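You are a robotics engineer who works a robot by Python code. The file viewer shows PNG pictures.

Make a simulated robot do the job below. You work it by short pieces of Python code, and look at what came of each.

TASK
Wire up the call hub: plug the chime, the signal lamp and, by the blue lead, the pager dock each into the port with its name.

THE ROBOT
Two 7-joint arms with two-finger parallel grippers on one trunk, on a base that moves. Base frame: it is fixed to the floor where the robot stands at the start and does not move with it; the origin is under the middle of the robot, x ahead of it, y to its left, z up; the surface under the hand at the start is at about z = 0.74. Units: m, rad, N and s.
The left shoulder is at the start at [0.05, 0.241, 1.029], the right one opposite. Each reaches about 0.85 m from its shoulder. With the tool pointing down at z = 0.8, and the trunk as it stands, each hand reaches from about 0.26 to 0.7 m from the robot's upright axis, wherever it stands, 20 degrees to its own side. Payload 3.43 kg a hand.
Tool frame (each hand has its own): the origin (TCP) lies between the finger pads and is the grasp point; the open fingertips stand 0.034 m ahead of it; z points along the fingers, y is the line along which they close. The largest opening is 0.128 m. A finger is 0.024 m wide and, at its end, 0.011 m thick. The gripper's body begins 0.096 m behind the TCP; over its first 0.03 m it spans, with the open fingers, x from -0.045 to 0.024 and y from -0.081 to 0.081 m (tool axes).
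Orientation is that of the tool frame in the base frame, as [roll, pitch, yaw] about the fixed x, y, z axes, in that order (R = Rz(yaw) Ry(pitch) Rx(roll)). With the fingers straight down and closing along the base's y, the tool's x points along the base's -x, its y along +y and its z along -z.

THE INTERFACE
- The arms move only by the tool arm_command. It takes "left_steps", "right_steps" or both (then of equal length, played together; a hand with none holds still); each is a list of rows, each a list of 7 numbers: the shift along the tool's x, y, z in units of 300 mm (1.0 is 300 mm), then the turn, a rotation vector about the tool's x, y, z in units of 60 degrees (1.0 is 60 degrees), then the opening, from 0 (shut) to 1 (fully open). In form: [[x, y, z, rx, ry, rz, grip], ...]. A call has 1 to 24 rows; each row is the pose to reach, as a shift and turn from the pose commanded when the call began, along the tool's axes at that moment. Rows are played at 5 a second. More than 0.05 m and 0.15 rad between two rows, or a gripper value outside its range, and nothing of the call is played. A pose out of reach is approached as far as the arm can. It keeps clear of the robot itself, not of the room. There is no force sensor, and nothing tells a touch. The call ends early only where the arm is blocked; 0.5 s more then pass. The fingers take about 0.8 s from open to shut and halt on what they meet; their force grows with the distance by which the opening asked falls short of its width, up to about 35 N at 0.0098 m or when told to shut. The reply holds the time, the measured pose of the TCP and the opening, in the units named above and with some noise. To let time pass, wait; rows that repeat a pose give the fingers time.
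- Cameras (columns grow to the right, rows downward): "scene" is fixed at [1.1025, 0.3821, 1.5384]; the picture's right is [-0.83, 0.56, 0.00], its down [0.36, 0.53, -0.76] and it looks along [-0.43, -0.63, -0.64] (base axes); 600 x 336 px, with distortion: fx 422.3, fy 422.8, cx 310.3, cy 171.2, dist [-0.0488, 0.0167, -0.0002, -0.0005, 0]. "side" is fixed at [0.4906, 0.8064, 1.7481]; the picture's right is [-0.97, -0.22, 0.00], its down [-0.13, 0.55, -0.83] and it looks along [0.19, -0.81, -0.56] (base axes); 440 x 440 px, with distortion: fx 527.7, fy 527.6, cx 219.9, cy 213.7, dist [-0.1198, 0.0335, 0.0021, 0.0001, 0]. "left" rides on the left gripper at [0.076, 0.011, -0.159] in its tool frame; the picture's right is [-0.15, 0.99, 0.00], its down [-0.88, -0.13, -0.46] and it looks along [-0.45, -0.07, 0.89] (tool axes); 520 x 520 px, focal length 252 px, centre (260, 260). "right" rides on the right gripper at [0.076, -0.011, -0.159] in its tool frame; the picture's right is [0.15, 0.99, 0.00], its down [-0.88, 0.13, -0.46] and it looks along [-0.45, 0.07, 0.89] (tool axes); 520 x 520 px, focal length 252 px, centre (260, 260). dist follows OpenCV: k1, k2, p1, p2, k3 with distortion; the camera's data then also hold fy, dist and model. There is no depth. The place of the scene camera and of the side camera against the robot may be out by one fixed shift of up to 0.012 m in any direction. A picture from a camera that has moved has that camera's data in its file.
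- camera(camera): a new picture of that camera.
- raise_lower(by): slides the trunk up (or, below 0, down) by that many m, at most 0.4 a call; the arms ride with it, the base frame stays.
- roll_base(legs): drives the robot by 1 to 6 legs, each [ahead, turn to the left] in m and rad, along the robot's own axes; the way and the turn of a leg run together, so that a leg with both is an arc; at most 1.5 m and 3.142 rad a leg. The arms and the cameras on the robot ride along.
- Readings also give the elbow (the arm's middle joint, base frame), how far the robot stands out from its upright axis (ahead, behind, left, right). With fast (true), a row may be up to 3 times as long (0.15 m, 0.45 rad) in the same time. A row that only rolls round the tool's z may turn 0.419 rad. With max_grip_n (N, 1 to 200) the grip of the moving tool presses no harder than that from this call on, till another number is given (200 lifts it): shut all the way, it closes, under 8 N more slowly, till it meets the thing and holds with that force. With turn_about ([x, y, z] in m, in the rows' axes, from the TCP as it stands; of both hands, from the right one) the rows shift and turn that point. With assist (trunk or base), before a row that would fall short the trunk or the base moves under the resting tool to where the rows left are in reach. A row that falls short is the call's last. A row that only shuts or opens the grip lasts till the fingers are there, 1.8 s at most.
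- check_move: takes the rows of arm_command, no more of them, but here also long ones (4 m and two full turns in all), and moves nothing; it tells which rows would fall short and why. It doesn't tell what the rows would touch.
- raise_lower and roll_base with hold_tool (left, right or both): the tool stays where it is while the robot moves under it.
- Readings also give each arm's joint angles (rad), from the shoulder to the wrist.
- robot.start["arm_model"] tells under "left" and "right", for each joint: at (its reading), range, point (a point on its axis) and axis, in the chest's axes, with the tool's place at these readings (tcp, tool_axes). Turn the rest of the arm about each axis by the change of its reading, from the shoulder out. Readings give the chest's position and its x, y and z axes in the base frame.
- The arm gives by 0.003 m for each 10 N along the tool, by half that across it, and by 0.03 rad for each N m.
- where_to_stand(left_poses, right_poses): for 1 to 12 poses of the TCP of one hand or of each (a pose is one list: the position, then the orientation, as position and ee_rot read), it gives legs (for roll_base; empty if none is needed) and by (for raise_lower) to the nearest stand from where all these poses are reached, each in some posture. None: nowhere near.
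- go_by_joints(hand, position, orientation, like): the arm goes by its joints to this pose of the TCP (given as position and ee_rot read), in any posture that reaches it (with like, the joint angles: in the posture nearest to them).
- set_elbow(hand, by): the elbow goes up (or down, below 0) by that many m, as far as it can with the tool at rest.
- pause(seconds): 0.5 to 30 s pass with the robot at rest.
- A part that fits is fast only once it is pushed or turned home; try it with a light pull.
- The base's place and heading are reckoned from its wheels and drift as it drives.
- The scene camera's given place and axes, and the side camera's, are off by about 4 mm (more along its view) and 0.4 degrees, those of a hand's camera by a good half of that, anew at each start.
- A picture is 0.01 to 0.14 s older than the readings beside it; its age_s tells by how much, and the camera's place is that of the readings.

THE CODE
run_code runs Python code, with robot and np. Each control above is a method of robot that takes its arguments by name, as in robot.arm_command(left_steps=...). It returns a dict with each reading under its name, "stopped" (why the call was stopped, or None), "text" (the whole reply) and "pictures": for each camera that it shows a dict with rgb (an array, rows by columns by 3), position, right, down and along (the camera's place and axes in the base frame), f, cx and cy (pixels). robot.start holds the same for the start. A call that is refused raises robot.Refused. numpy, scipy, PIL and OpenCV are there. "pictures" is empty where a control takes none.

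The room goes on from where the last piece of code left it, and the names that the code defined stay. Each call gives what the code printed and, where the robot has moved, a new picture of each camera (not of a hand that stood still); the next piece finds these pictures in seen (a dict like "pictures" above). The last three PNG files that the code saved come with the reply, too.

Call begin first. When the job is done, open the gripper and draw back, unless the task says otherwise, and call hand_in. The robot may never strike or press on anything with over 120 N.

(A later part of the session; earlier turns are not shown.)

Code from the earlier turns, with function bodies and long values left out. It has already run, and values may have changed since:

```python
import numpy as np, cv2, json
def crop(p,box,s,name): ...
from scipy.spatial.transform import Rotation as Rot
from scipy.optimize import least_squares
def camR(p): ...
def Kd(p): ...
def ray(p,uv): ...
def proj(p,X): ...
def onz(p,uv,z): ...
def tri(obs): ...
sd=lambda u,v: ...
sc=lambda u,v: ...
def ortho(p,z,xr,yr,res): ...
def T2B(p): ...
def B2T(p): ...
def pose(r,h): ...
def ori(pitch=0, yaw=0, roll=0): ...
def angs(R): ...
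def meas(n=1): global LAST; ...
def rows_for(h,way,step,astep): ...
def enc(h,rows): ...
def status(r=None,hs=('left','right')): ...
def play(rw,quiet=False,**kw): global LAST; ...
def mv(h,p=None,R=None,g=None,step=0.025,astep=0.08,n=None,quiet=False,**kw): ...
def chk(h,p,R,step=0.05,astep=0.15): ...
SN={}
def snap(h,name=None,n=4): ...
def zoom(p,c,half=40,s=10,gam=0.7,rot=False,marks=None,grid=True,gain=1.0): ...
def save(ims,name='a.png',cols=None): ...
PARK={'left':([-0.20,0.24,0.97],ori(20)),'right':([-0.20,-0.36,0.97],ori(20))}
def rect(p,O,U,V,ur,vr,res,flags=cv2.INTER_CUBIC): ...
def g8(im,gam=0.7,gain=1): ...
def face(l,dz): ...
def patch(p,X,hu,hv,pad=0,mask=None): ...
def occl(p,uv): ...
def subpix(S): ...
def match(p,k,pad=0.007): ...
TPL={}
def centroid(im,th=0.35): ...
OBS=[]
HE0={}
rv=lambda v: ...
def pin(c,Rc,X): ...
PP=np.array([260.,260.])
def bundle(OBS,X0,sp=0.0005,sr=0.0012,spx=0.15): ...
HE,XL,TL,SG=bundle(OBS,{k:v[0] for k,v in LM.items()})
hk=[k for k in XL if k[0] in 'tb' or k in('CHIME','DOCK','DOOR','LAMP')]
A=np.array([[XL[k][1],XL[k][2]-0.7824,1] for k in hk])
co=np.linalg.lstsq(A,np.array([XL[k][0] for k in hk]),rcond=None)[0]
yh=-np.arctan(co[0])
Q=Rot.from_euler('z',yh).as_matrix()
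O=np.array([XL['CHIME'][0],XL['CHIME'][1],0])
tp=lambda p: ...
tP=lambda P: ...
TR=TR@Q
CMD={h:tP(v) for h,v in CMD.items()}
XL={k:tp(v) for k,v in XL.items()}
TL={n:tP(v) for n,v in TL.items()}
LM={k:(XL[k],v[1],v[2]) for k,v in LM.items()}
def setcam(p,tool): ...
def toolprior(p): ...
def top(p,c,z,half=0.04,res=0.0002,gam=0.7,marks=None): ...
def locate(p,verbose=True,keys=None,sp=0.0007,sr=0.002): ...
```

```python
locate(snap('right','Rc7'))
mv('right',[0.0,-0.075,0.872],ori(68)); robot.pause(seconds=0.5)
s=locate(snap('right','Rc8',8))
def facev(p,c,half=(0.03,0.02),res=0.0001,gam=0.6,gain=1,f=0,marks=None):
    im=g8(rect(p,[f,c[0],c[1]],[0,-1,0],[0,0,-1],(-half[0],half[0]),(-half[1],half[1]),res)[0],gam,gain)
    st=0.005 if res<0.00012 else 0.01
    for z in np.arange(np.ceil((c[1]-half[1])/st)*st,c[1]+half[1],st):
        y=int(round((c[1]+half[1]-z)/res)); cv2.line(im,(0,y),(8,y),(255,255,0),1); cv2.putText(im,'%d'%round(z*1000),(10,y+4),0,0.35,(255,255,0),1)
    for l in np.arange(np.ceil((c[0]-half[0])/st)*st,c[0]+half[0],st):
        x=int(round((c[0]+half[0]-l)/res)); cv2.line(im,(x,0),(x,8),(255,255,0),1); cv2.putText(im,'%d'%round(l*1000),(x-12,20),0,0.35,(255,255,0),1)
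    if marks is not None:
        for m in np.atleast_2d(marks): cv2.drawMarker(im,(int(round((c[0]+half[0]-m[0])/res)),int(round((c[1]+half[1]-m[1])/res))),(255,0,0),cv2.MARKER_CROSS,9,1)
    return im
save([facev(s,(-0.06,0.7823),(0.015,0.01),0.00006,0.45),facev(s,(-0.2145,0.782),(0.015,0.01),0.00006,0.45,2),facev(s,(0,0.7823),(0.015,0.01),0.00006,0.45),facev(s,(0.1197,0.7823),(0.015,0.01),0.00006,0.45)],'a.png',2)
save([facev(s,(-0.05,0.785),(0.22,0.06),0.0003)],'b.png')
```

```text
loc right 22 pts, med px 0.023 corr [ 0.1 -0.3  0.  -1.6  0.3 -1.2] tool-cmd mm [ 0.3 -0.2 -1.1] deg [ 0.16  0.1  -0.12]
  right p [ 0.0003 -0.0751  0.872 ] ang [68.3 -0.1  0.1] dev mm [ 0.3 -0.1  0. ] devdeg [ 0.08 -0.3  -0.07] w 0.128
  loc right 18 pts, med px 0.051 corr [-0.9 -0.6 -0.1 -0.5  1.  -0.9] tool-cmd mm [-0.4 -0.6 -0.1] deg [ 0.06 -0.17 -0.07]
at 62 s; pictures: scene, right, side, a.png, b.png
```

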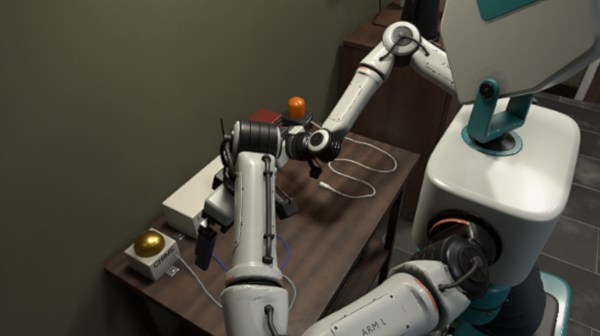

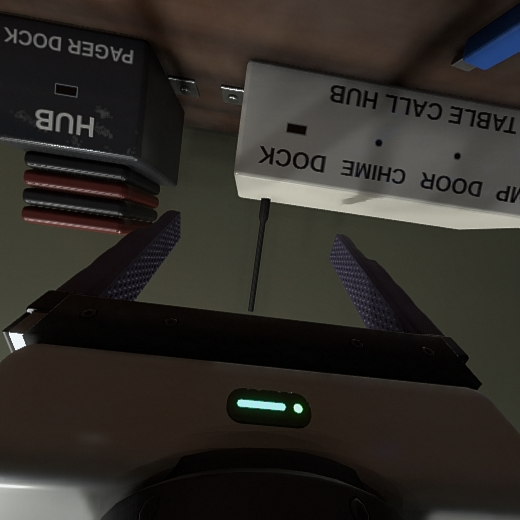

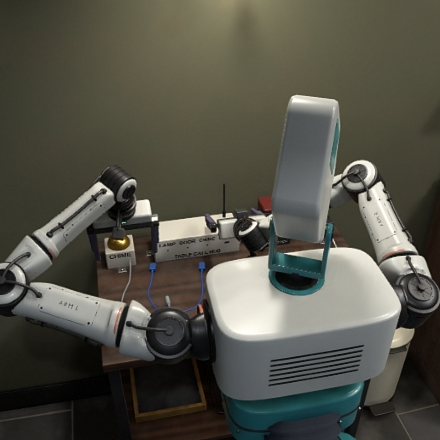

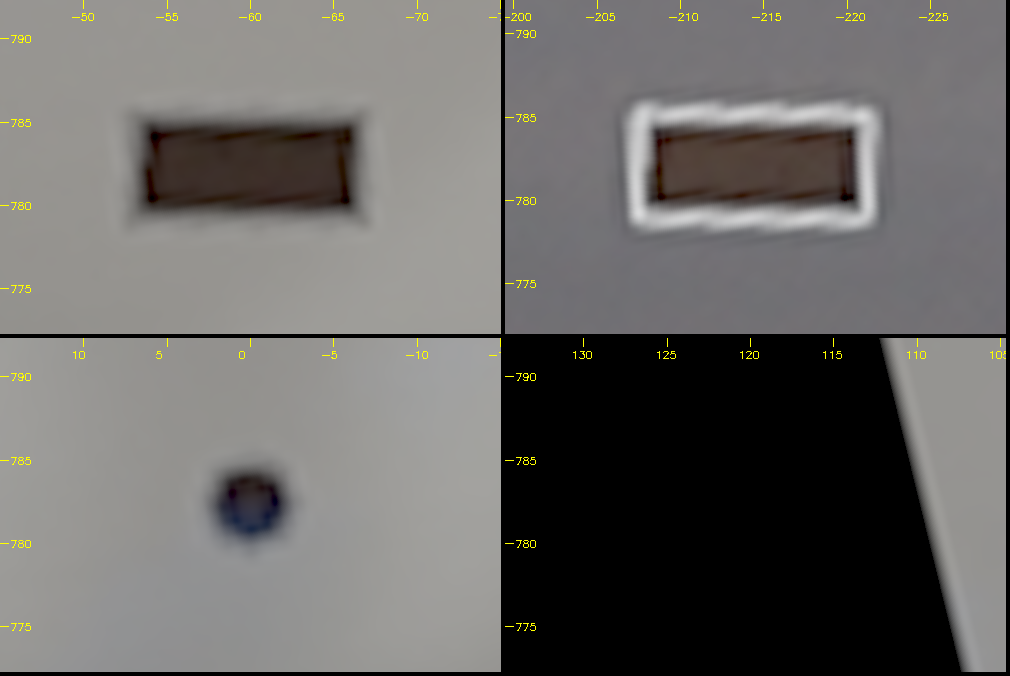

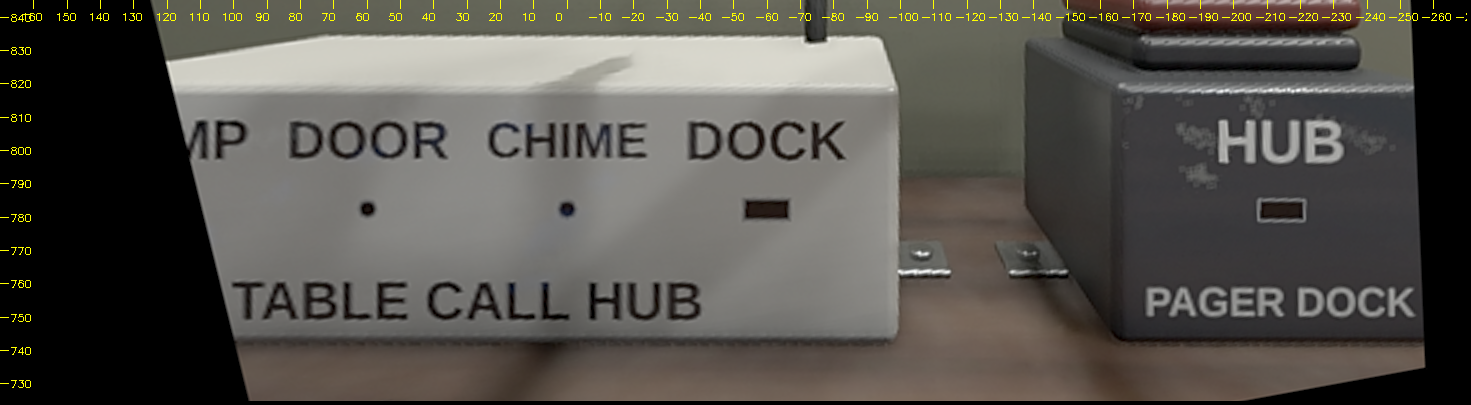

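```python
ZT=0.7422
mv('right',[-0.12,-0.15,0.92],ori(45,20))
Rl=ori(15)
mv('left',[-0.10,0.10,0.83],Rl)
mv('left',g=0.09)
chk('right',[-0.16,-0.04,0.87],ori(60,55))
save(top(SN['Lpark'],(-0.15,0.1),0.744,(0.22,0.25),0.0007),'a.png')
save(top(SN['Rpark'],(-0.15,-0.22),0.744,(0.22,0.25),0.0007),'b.png')
```

```text
right p [-0.1203 -0.1502  0.9205] ang [45.1 20.  -0.1] dev mm [-0.3 -0.2  0.5] devdeg [-0.09 -0.19 -0.01] w 0.128
  left p [-0.0995  0.1014  0.8304] ang [15.1 -0.   0. ] dev mm [0.5 1.4 0.4] devdeg [ 0.03 -0.07 -0.02] w 0.128
  left p [-0.0997  0.1011  0.8302] ang [15.1 -0.1 -0.1] dev mm [0.3 1.1 0.2] devdeg [-0.09 -0.07 -0.05] w 0.012
every row is in reach
at 67 s; pictures: scene, right, left, side, a.png, b.png
```

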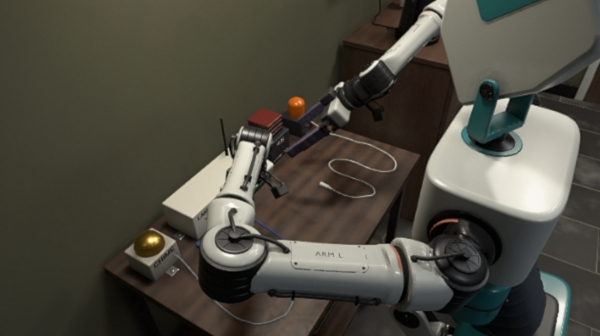

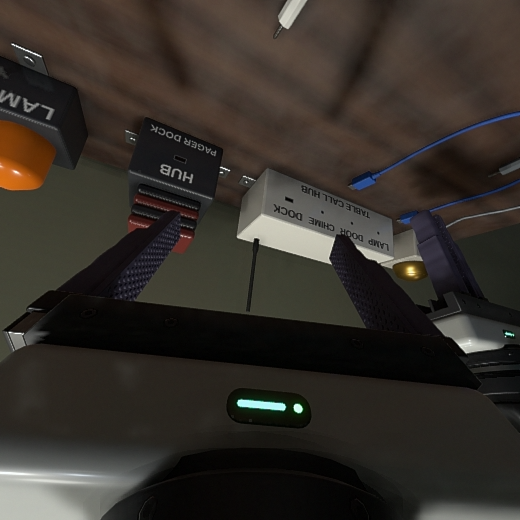

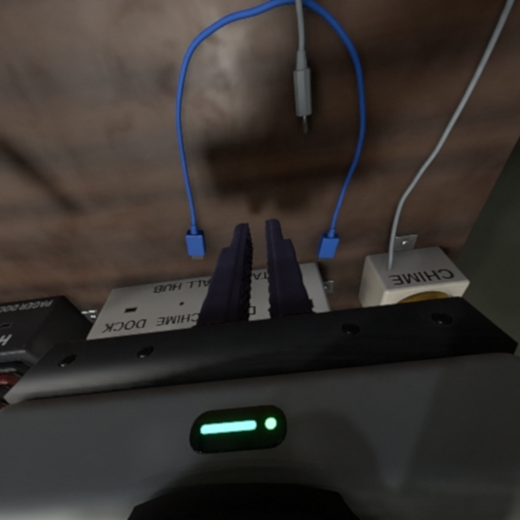

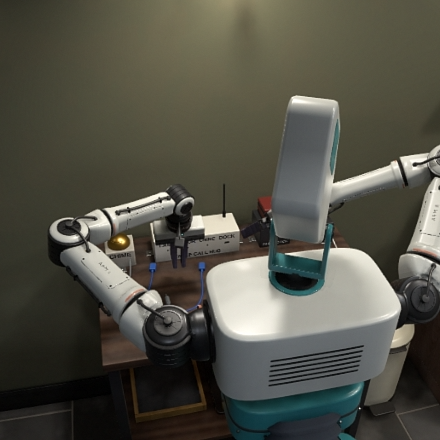

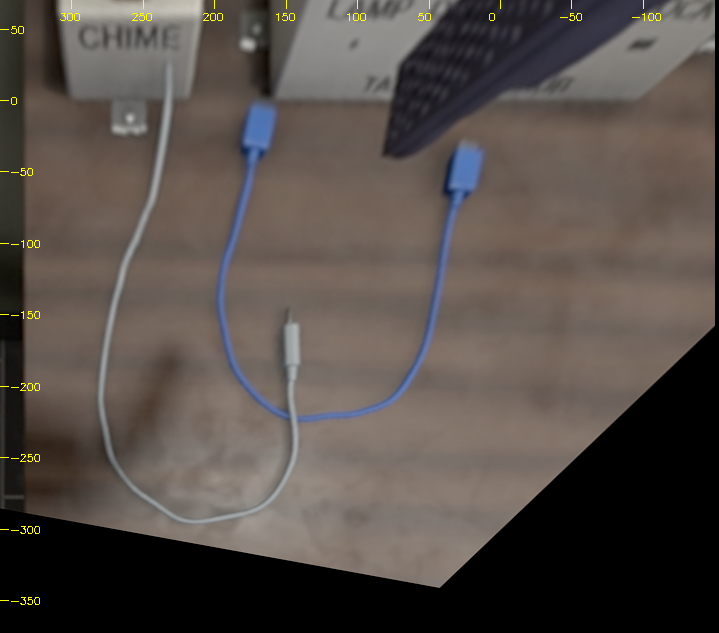

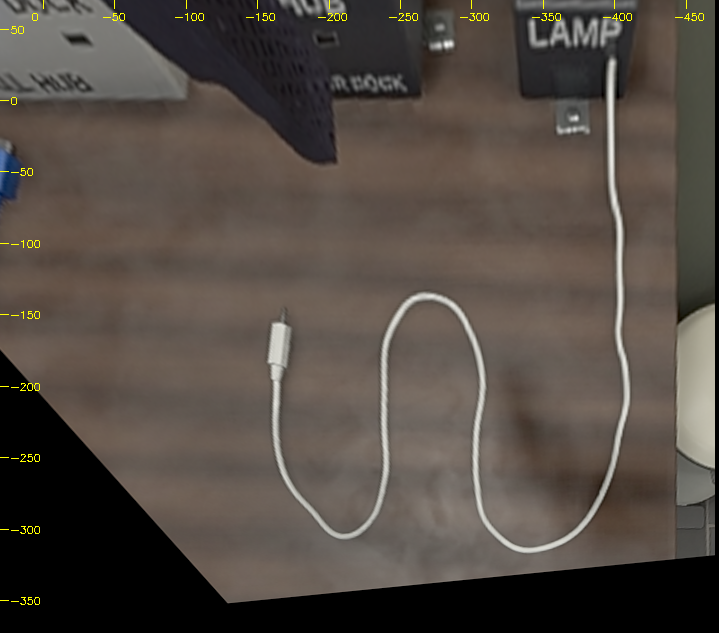

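```python
chk('right',[-0.11,0.01,0.83],ori(55,70))
mv('right',[-0.13,-0.08,0.87],ori(55,70))
mv('right',[-0.11,0.01,0.83],ori(55,70),step=0.015); robot.pause(seconds=0.5)
a=snap('left','Lf'); 
def gmask(h,w):
    # fingers and body of the own hand for an opening w
    t,Rh=HE[h]; m=np.zeros((520,520),np.uint8)
    for sg in(1,-1):
        for box in [([-0.014,0.014],[w/2-0.0015,w/2+0.012],[0.0,0.036]),([-0.016,0.016],[w/2-0.0015,w/2+0.02],[-0.1,0.006])]:
            P=np.array([[x,sg*y,z] for x in box[0] for y in box[1] for z in box[2]])
            cv2.fillConvexPoly(m,cv2.convexHull(pin(t,Rh,P).round().astype(np.int32)),1)
    poly={'right':[(0,325),(42,287),(345,316),(440,330),(520,360),(520,520),(0,520)],'left':[(0,390),(30,350),(147,325),(383,298),(475,288),(520,290),(520,520),(0,520)]}[h]
    cv2.fillPoly(m,[np.array(poly)],1); return m
a['mask']=gmask('left',a['w']); locate(a)
b=locate(snap('right','Rf'))
def toolview(p,tool,y,xr=(-0.045,0.035),zr=(-0.02,0.055),res=0.00015,gam=0.55,gain=1,marks=None):
    # picture rectified on the plane y=const of a tool frame; right = -x (toward the hub), down = +z
    im=g8(rect(p,tool[0]+tool[1][:,1]*y,-tool[1][:,0],tool[1][:,2],(-xr[1],-xr[0]),zr,res)[0],gam,gain)
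    st=0.005 if res<0.00012 else 0.01
    for z in np.arange(np.ceil(zr[0]/st)*st,zr[1],st):
        yy=int(round((z-zr[0])/res)); cv2.line(im,(0,yy),(8,yy),(255,255,0),1); cv2.putText(im,'%d'%round(z*1000),(10,yy+4),0,0.35,(255,255,0),1)
    for x in np.arange(np.ceil(xr[0]/st)*st,xr[1],st):
        xx=int(round((xr[1]-x)/res)); cv2.line(im,(xx,0),(xx,8),(255,255,0),1); cv2.putText(im,'%d'%round(x*1000),(xx-10,20),0,0.35,(255,255,0),1)
    if marks is not None:
        for m in np.atleast_2d(marks): cv2.drawMarker(im,(int(round((xr[1]-m[0])/res)),int(round((m[1]-zr[0])/res))),(255,0,0),cv2.MARKER_CROSS,9,1)
    return im
mk=[(0.012,0.034),(-0.012,0.034),(0,0)]
save([toolview(b,a['tool'],-0.012,marks=mk),zoom(a,(258,250),(36,36),7,marks=pin(*HE['left'],[[x,y,0.034] for x in(0.012,-0.012) for y in (0.006,-0.006)]),gam=0.5)],'a.png')
```

```text
every row is in reach
  right p [-0.1298 -0.08    0.8695] ang [55.1 70.  -0.1] dev mm [ 0.2 -0.  -0.5] devdeg [ 0.09 -0.09 -0.02] w 0.128
  right p [-0.1096  0.0097  0.8295] ang [54.9 69.8 -0.1] dev mm [ 0.4 -0.3 -0.5] devdeg [-0.08 -0.06 -0.18] w 0.128
  loc left 3 pts, med px 0.006 corr [ 0.5 -0.4 -0.3  0.9 -0.1  1.5] tool-cmd mm [ 0.7 -0.1  0.2] deg [ 0.01 -0.07  0.12]
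  loc right 14 pts, med px 0.022 corr [-0.8 -0.2  0.9  0.7 -4.8 -0.1] tool-cmd mm [-0.1 -0.8  0.2] deg [ 0.06 -0.36 -0.18]
at 72 s; pictures: scene, right, side, a.png
```

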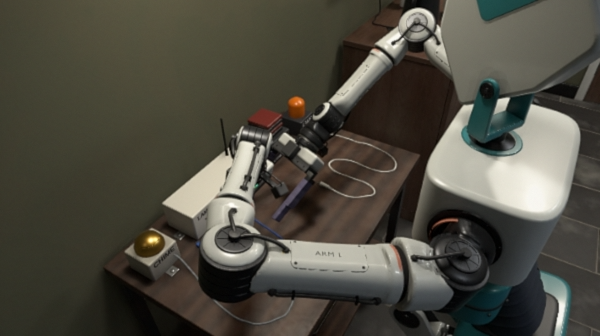

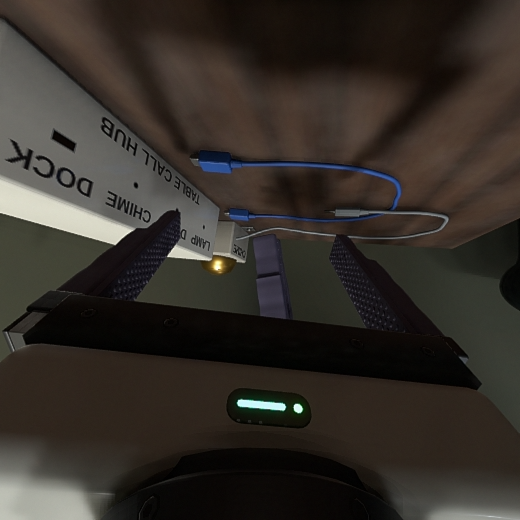

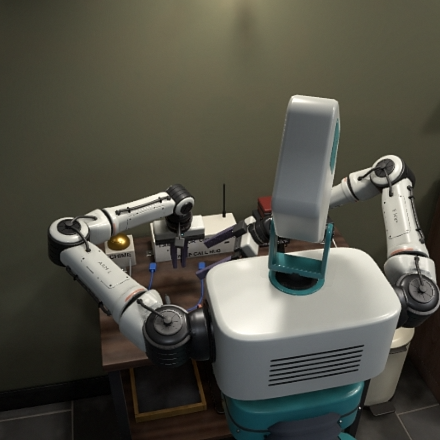

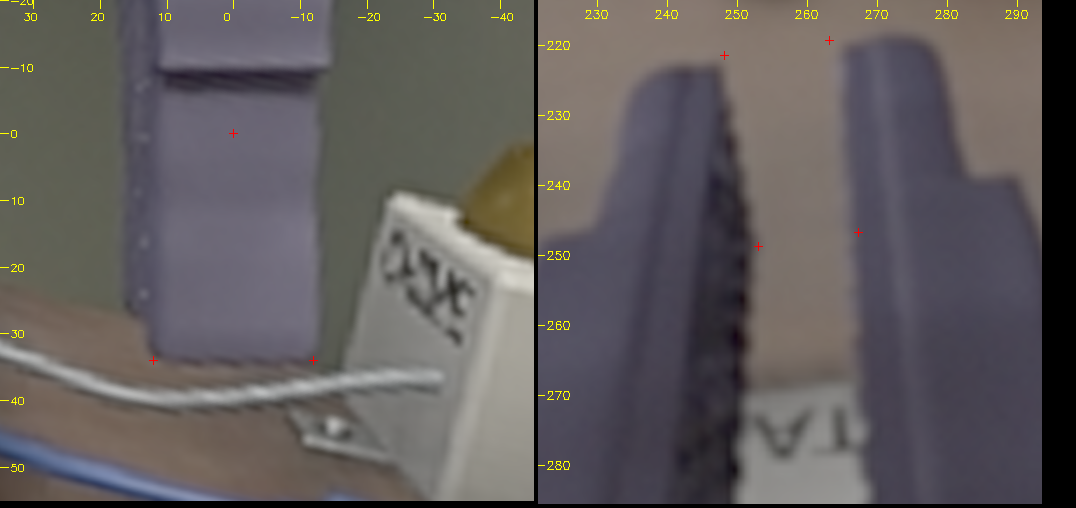

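```python
def boxpts(c,R,hs): return np.array([c+R@(np.array([i,j,k])*hs) for i in(-1,1) for j in(-1,1) for k in(-1,1)])
EDG=[(i,j) for i in range(8) for j in range(i+1,8) if bin(i^j).count('1')==1]
def usb_model(c,R,L=0.028,W=0.016,H=0.009,S=0.009):
    b=boxpts(c,R,np.array([L,W,H])/2); s=boxpts(c+R[:,0]*(L+S)/2,R,np.array([S,0.012,0.0045])/2)
    return [(b[i],b[j]) for i,j in EDG]+[(s[i],s[j]) for i,j in EDG]
def jack_model(c,R,L=0.028,D=0.011,S=0.014):
    a=np.radians(22.5+45*np.arange(8)); r=D/2/np.cos(np.radians(22.5))
    ring=lambda x,r:[c+R@[x,r*np.cos(t),r*np.sin(t)] for t in a]
    A,B=ring(-L/2,r),ring(L/2,r)
    return [(A[i],A[i-1]) for i in range(8)]+[(B[i],B[i-1]) for i in range(8)]+[(A[i],B[i]) for i in range(8)]+[(c+R[:,0]*L/2,c+R[:,0]*(L/2+S))]
def overlay(p,edges,half=22,s=9,gam=0.6,gain=1,c=None,both=True,extra=None):
    E=np.array(edges); uv=proj(p,E.reshape(-1,3)); c=uv.mean(0) if c is None else c
    im0=zoom(p,c,half,s,gam,gain=gain); im=im0.copy()
    if np.isscalar(half): half=(half,half)
    u0=int(round(c[0]))-half[0]; v0=int(round(c[1]))-half[1]
    cv=lambda uv:(((uv-[u0,v0]+0.5)*s-.5)*16).round().astype(int)
    for a,b in cv(uv).reshape(-1,2,2): cv2.line(im,tuple(map(int,a)),tuple(map(int,b)),(255,60,0),1,cv2.LINE_AA,4)
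    if extra is not None:
        for a,b in cv(proj(p,np.array(extra).reshape(-1,3))).reshape(-1,2,2): cv2.line(im,tuple(map(int,a)),tuple(map(int,b)),(0,255,0),1,cv2.LINE_AA,4)
    return np.vstack([im0,im]) if both else im
Rz=lambda d:Rot.from_euler('z',d,degrees=True).as_matrix()
m=usb_model(np.array([-0.0545,0.0272,ZT+0.0045]),Rz(-9))
save([overlay(SN[n],m,hf,sx) for n,hf,sx in [('Rf',28,7),('Rc2',22,9),('Rc1',22,9),('Lc4',16,12)]],'a.png')
m=jack_model(np.array([-0.174,0.1472,ZT+0.0055]),Rz(1))
save([overlay(SN[n],m,hf,sx) for n,hf,sx in [('Rf',28,7),('Rc2',33,6),('Lf',39,5),('Lc7',33,6)]],'b.png')
```

```text
at 72 s; pictures: a.png, b.png
```

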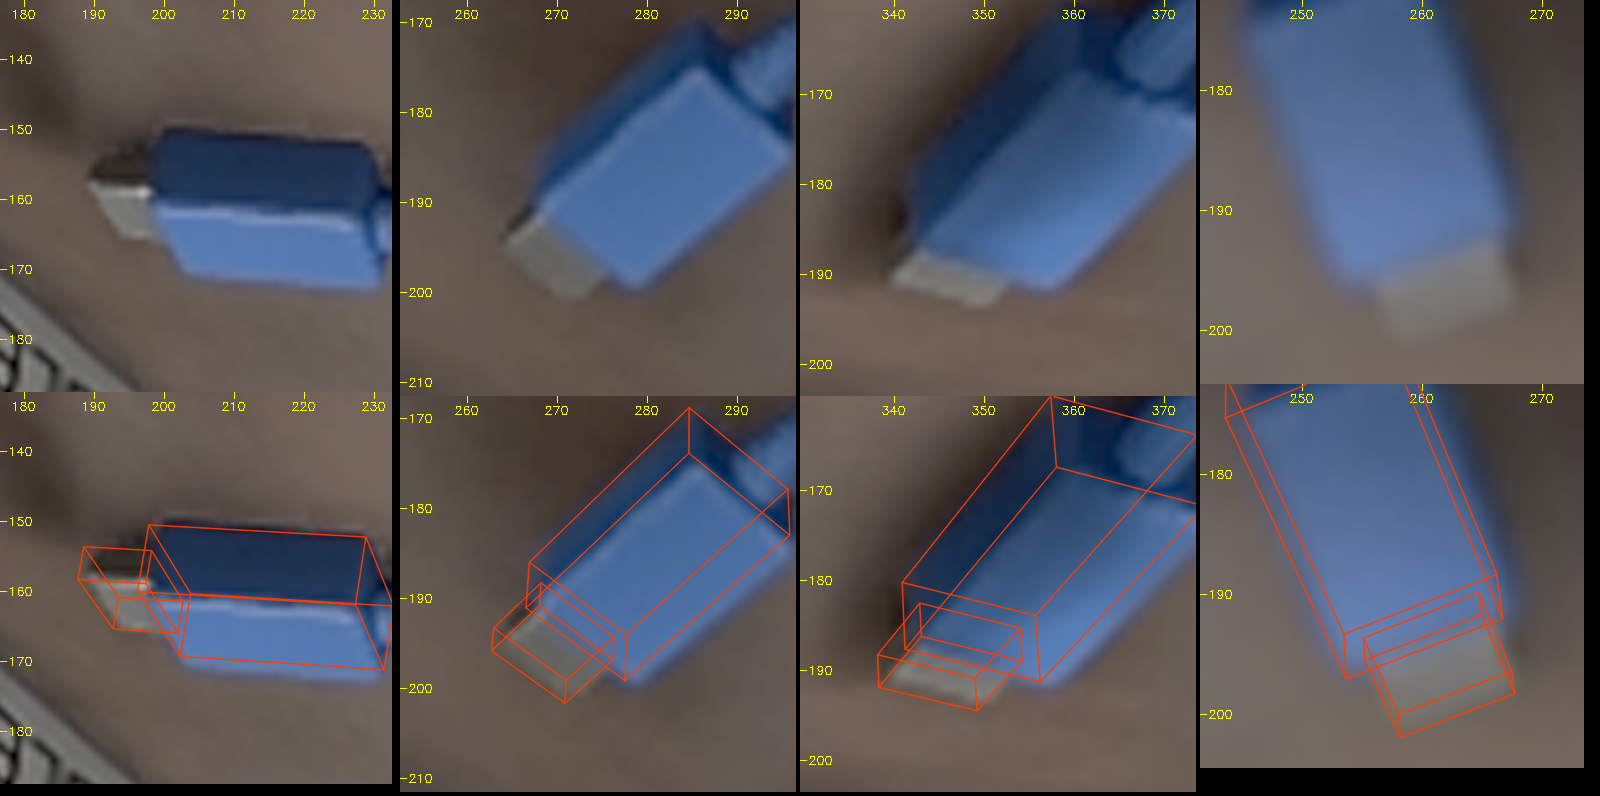

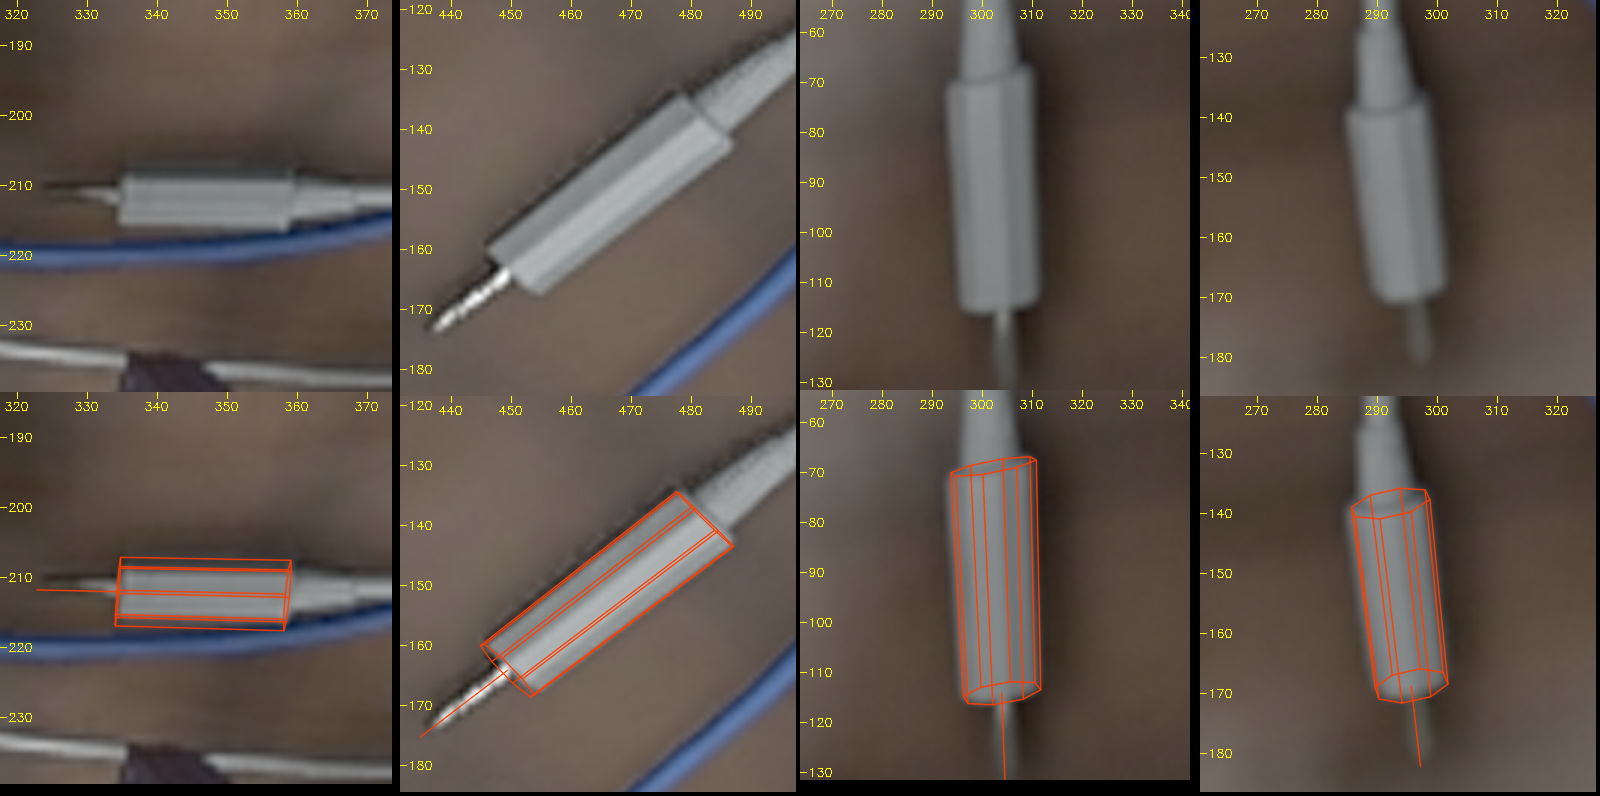

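```python
def grasp_pose(c,yaw,pitch=15,back=0.002,clear=0.0012):
    R=ori(pitch,yaw); d=Rz(yaw)[:,0]
    tipc=np.array([c[0],c[1],ZT+clear+0.012*np.sin(np.radians(pitch))])-d*back
    return tipc-R[:,2]*0.034,R
def look(h,name=None,n=4,v=True):
    p=snap(h,name,n); p['mask']=gmask(h,p['w']); 
    if 'xmask' in globals(): p['mask']=np.maximum(p['mask'],xmask(p))
    return locate(p,v)
GC=np.array([-0.174,0.1472,ZT+0.0054])
pg,Rg=grasp_pose(GC,1)
mv('left',pg+[0,0,0.05],Rg,g=0.2)
mv('left',pg+[0,0,0.012],step=0.01); robot.pause(seconds=0.5)
a=look('left'); b=look('right')
m=jack_model(GC,Rz(1),S=0.013)
def fingers(tool,w):
    out=[]
    for sg in(1,-1):
        P=[tool[0]+tool[1]@[x,sg*w/2,z] for x,z in[(0.012,0.015),(0.012,0.034),(-0.012,0.034),(-0.012,0.015)]]
        out+=[(P[i],P[i+1]) for i in range(3)]
    return out
save([overlay(a,m,40,8,extra=fingers(a['tool'],a['w']),both=False),overlay(b,m,40,8,extra=fingers(a['tool'],a['w']),both=False)])
```

```text
left p [-0.185   0.1489  0.8302] ang [15.2  1.2  0. ] dev mm [-0.2  1.8  0.9] devdeg [ 0.04 -0.18  0.18] w 0.0253
  left p [-0.185   0.1463  0.7899] ang [15.1  1.2  0. ] dev mm [-0.2 -0.7 -1.4] devdeg [ 0.03 -0.07  0.18] w 0.0253
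  locate: too few 0
  loc right 14 pts, med px 0.027 corr [-0.7 -0.   0.8 -0.3 -4.4 -1.1] tool-cmd mm [-0.  -1.   0.3] deg [ 0.06 -0.36 -0.18]
at 75 s; pictures: scene, left, side, a.png
```

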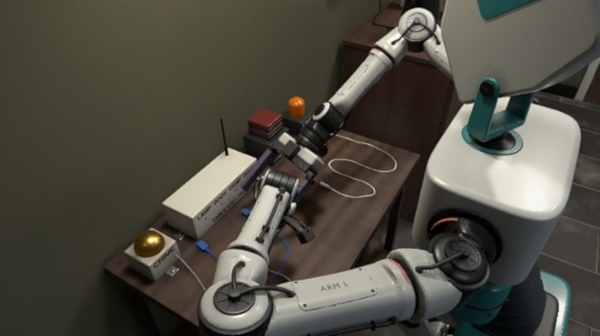

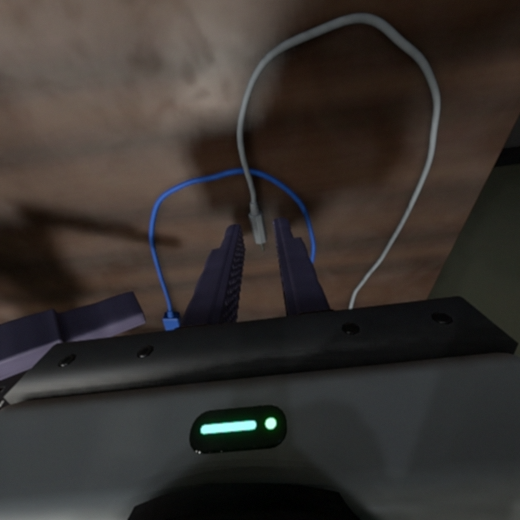

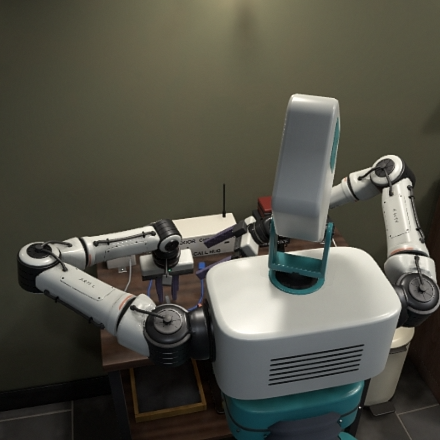

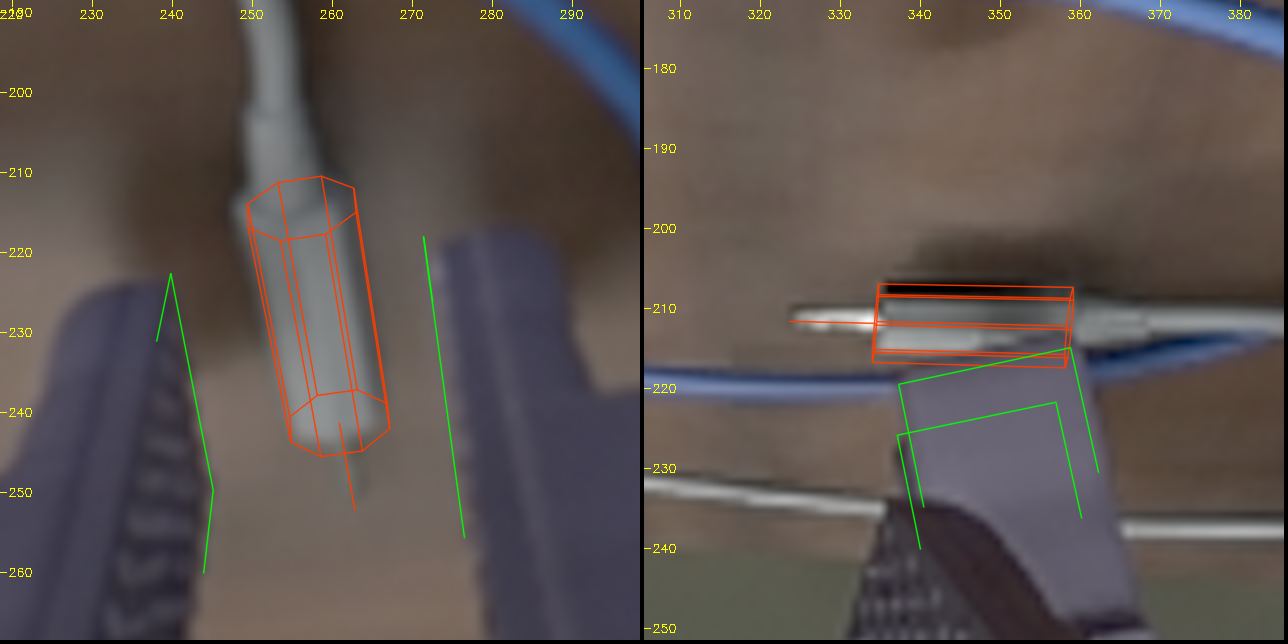

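```python
mv('left',pg+[0,0.0003,0.0003],step=0.004); robot.pause(seconds=0.5)
a0=look('left'); b0=look('right')
mv('left',g=0.10,n=3,quiet=True); mv('left',g=0.0,n=4); 
a1=look('left'); b1=look('right')
mv('left',pg+[0,0,0.04],step=0.008); robot.pause(seconds=0.5)
a2=look('left'); b2=look('right')
save([zoom(x,(258,235),30,7,0.55) for x in(a0,a1,a2)]+[zoom(b0,(345,215),30,7,0.55),zoom(b1,(345,215),30,7,0.55),zoom(b2,proj(b2,GC+[0,0,0.04])[0],30,7,0.55)],'a.png',3)
```

```text
left p [-0.1829  0.1478  0.7791] ang [15.2  1.2  0. ] dev mm [ 1.9  0.5 -0.5] devdeg [ 0.04 -0.18  0.18] w 0.0253
  locate: too few 0
  loc right 14 pts, med px 0.025 corr [-0.8 -0.1  0.8 -0.3 -4.4 -1.1] tool-cmd mm [-0.1 -0.9  0.3] deg [ 0.06 -0.36 -0.18]
  left p [-0.1831  0.1478  0.7792] ang [15.2  1.2  0. ] dev mm [ 1.7  0.5 -0.4] devdeg [ 0.04 -0.18  0.18] w 0.0103
  locate: too few 0
  loc right 14 pts, med px 0.027 corr [-0.8 -0.   0.8 -0.3 -4.3 -1.1] tool-cmd mm [-0.1 -0.9  0.3] deg [ 0.06 -0.36 -0.18]
  left p [-0.1854  0.1487  0.8185] ang [15.1  1.2  0. ] dev mm [-0.6  1.7 -0.8] devdeg [ 0.03 -0.07  0.18] w 0.0103
  locate: too few 1
  loc right 14 pts, med px 0.026 corr [-0.8 -0.1  0.8 -0.3 -4.4 -1.1] tool-cmd mm [-0.  -1.   0.3] deg [ 0.06 -0.36 -0.18]
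at 80 s; pictures: scene, left, side, a.png
```

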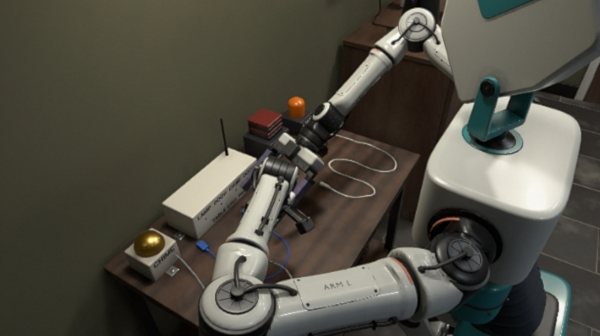

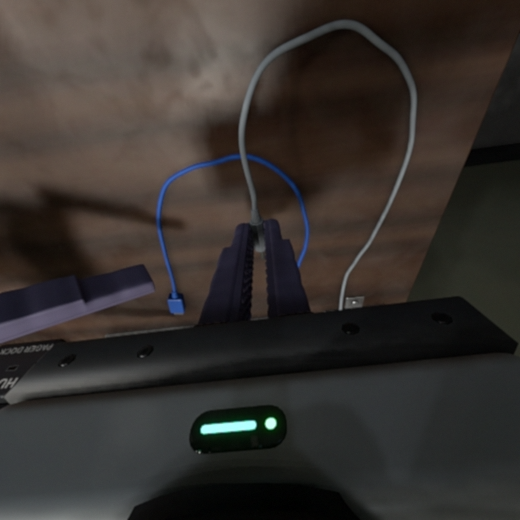

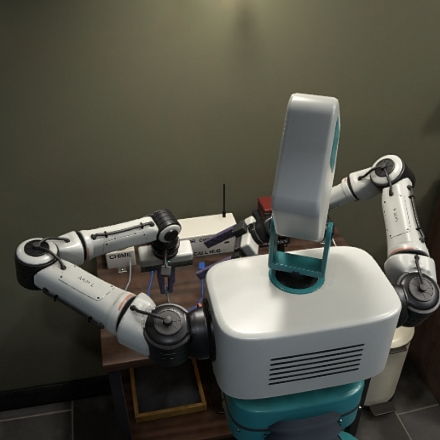

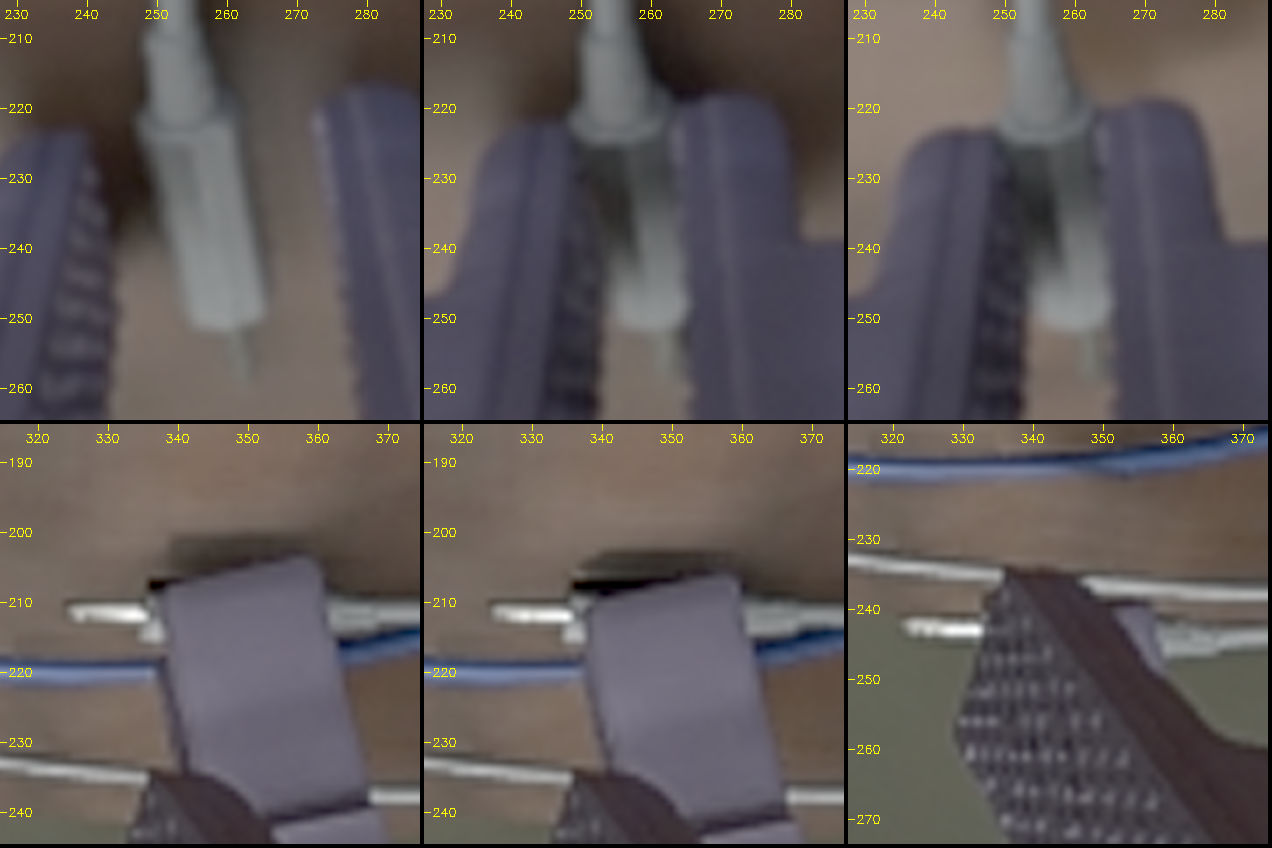

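```python
mv('left',pg+[0,0,0.06],step=0.01,quiet=True)
GC2=np.array([-0.15,0.236,ZT+0.0054]); pg2,Rg2=grasp_pose(GC2,0)
mv('left',pg2+[-0.015,0.01,0.06],Rg2,step=0.012,quiet=True)
mv('left',pg2+[0,0,0.015],Rg2,step=0.008); robot.pause(seconds=0.5)
a=look('left')
save(top(a,(-0.17,0.18),0.744,(0.18,0.18),0.0005))
```

```text
left p [-0.159   0.2373  0.7933] ang [15.1  0.2 -0.1] dev mm [ 1.8  1.3 -1. ] devdeg [-0.09 -0.13  0.18] w 0.0103
  locate: too few 0
at 86 s; pictures: scene, left, side, a.png
```

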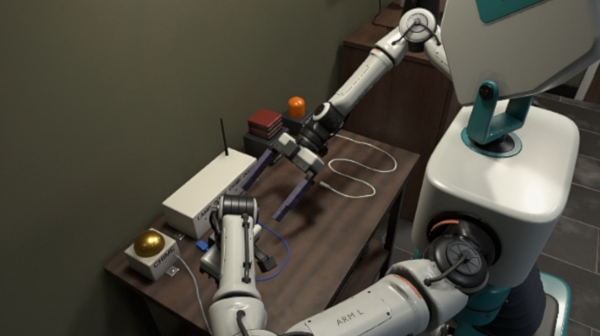

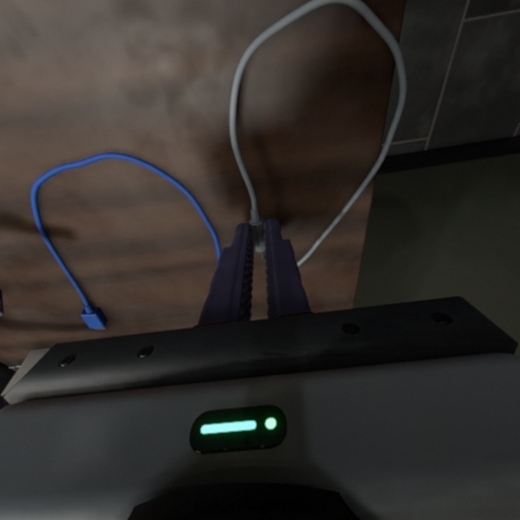

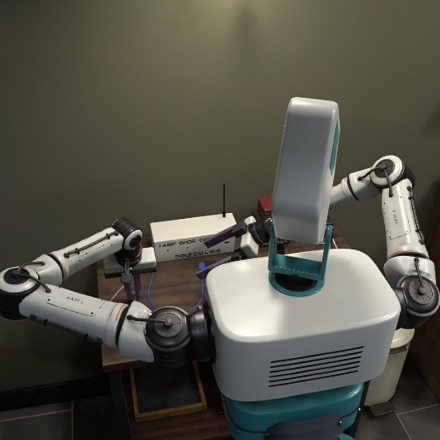

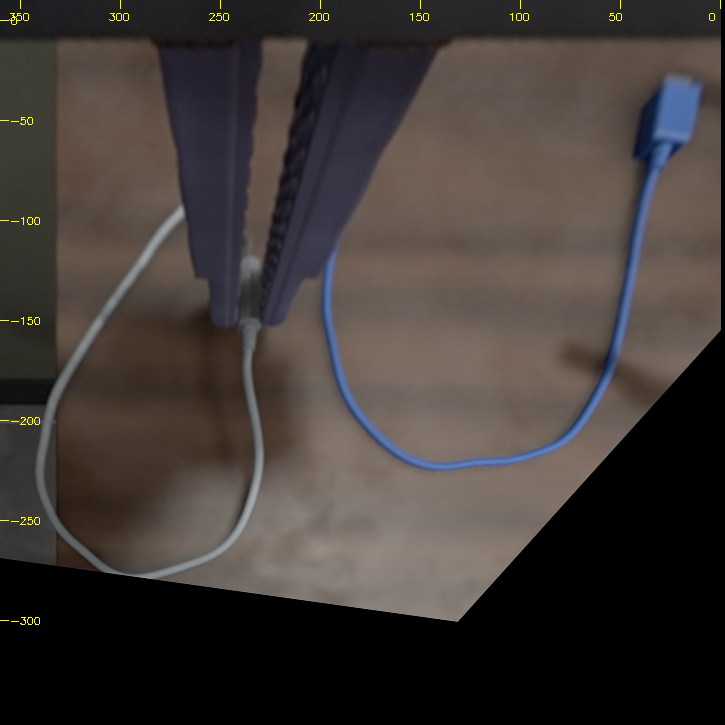

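```python
GC2=np.array([-0.14,0.224,ZT+0.0054]); pg2,Rg2=grasp_pose(GC2,0)
mv('left',pg2+[0,0,0.015],Rg2,step=0.006,quiet=True)
mv('left',pg2+[0,0,0.0005],step=0.004)
mv('left',g=0.15,n=4)
mv('left',pg2+[0,0,0.07],step=0.012); robot.pause(seconds=0.5)
a=look('left')
save(top(a,(-0.17,0.18),0.744,(0.18,0.18),0.0005))
```

```text
left p [-0.15    0.2251  0.7808] ang [15.1  0.2 -0.1] dev mm [0.8 1.1 1. ] devdeg [-0.09 -0.13  0.18] w 0.0103
  left p [-0.1501  0.2251  0.7806] ang [15.1  0.2 -0.1] dev mm [0.7 1.1 0.8] devdeg [-0.09 -0.13  0.18] w 0.0189
  left p [-0.1515  0.2253  0.849 ] ang [15.1  0.2 -0.1] dev mm [-0.7  1.3 -0.3] devdeg [-0.09 -0.13  0.18] w 0.0189
  loc left 3 pts, med px 0.036 corr [ 0.3 -0.6  0.2 -1.3 -0.6 -0.5] tool-cmd mm [-0.3  0.1  0.5] deg [-0.17 -0.15  0.12]
at 91 s; pictures: scene, left, side, a.png
```

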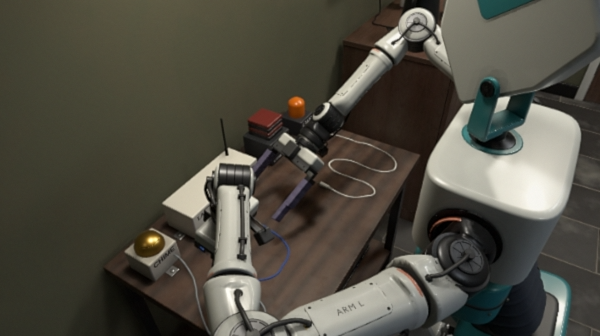

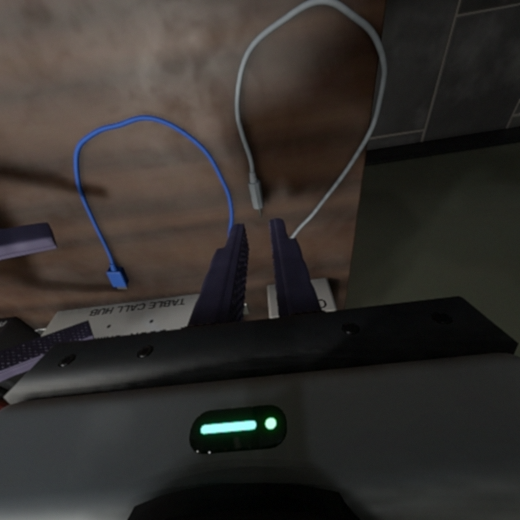

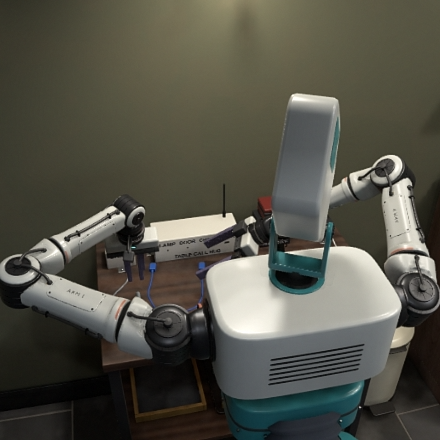

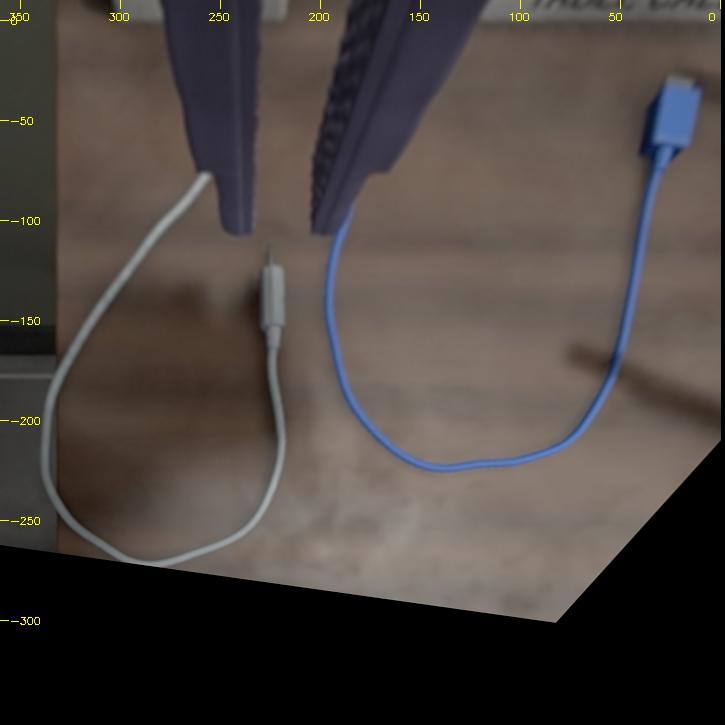

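```python
WC=np.array([-0.1735,-0.1658,ZT+0.0053]); m=jack_model(WC,Rz(-4.5),D=0.0105,S=0.013)
save([overlay(SN[n],m,33,6) for n in ['R1','Rc0','Rc3','Lc6']],'b.png')
mv('left',[-0.12,0.24,0.90],quiet=True)
mv('right',[-0.14,-0.10,0.87],ori(50,60),quiet=True)
pw,Rw=grasp_pose(WC,-4.5)
mv('right',pw+[0,0,0.07],Rw,g=0.2,quiet=True)
mv('right',pw+[0,0,0.012],step=0.01); robot.pause(seconds=0.5)
a=look('right')
save([overlay(a,m,40,8,extra=fingers(a['tool'],a['w']),both=False)])
```

```text
right p [-0.1841 -0.164   0.7911] ang [14.8 -4.5 -0.2] dev mm [ 0.2  1.  -0.2] devdeg [-0.19  0.18  0.01] w 0.0259
  locate: too few 0
at 100 s; pictures: scene, right, left, side, b.png, a.png
```

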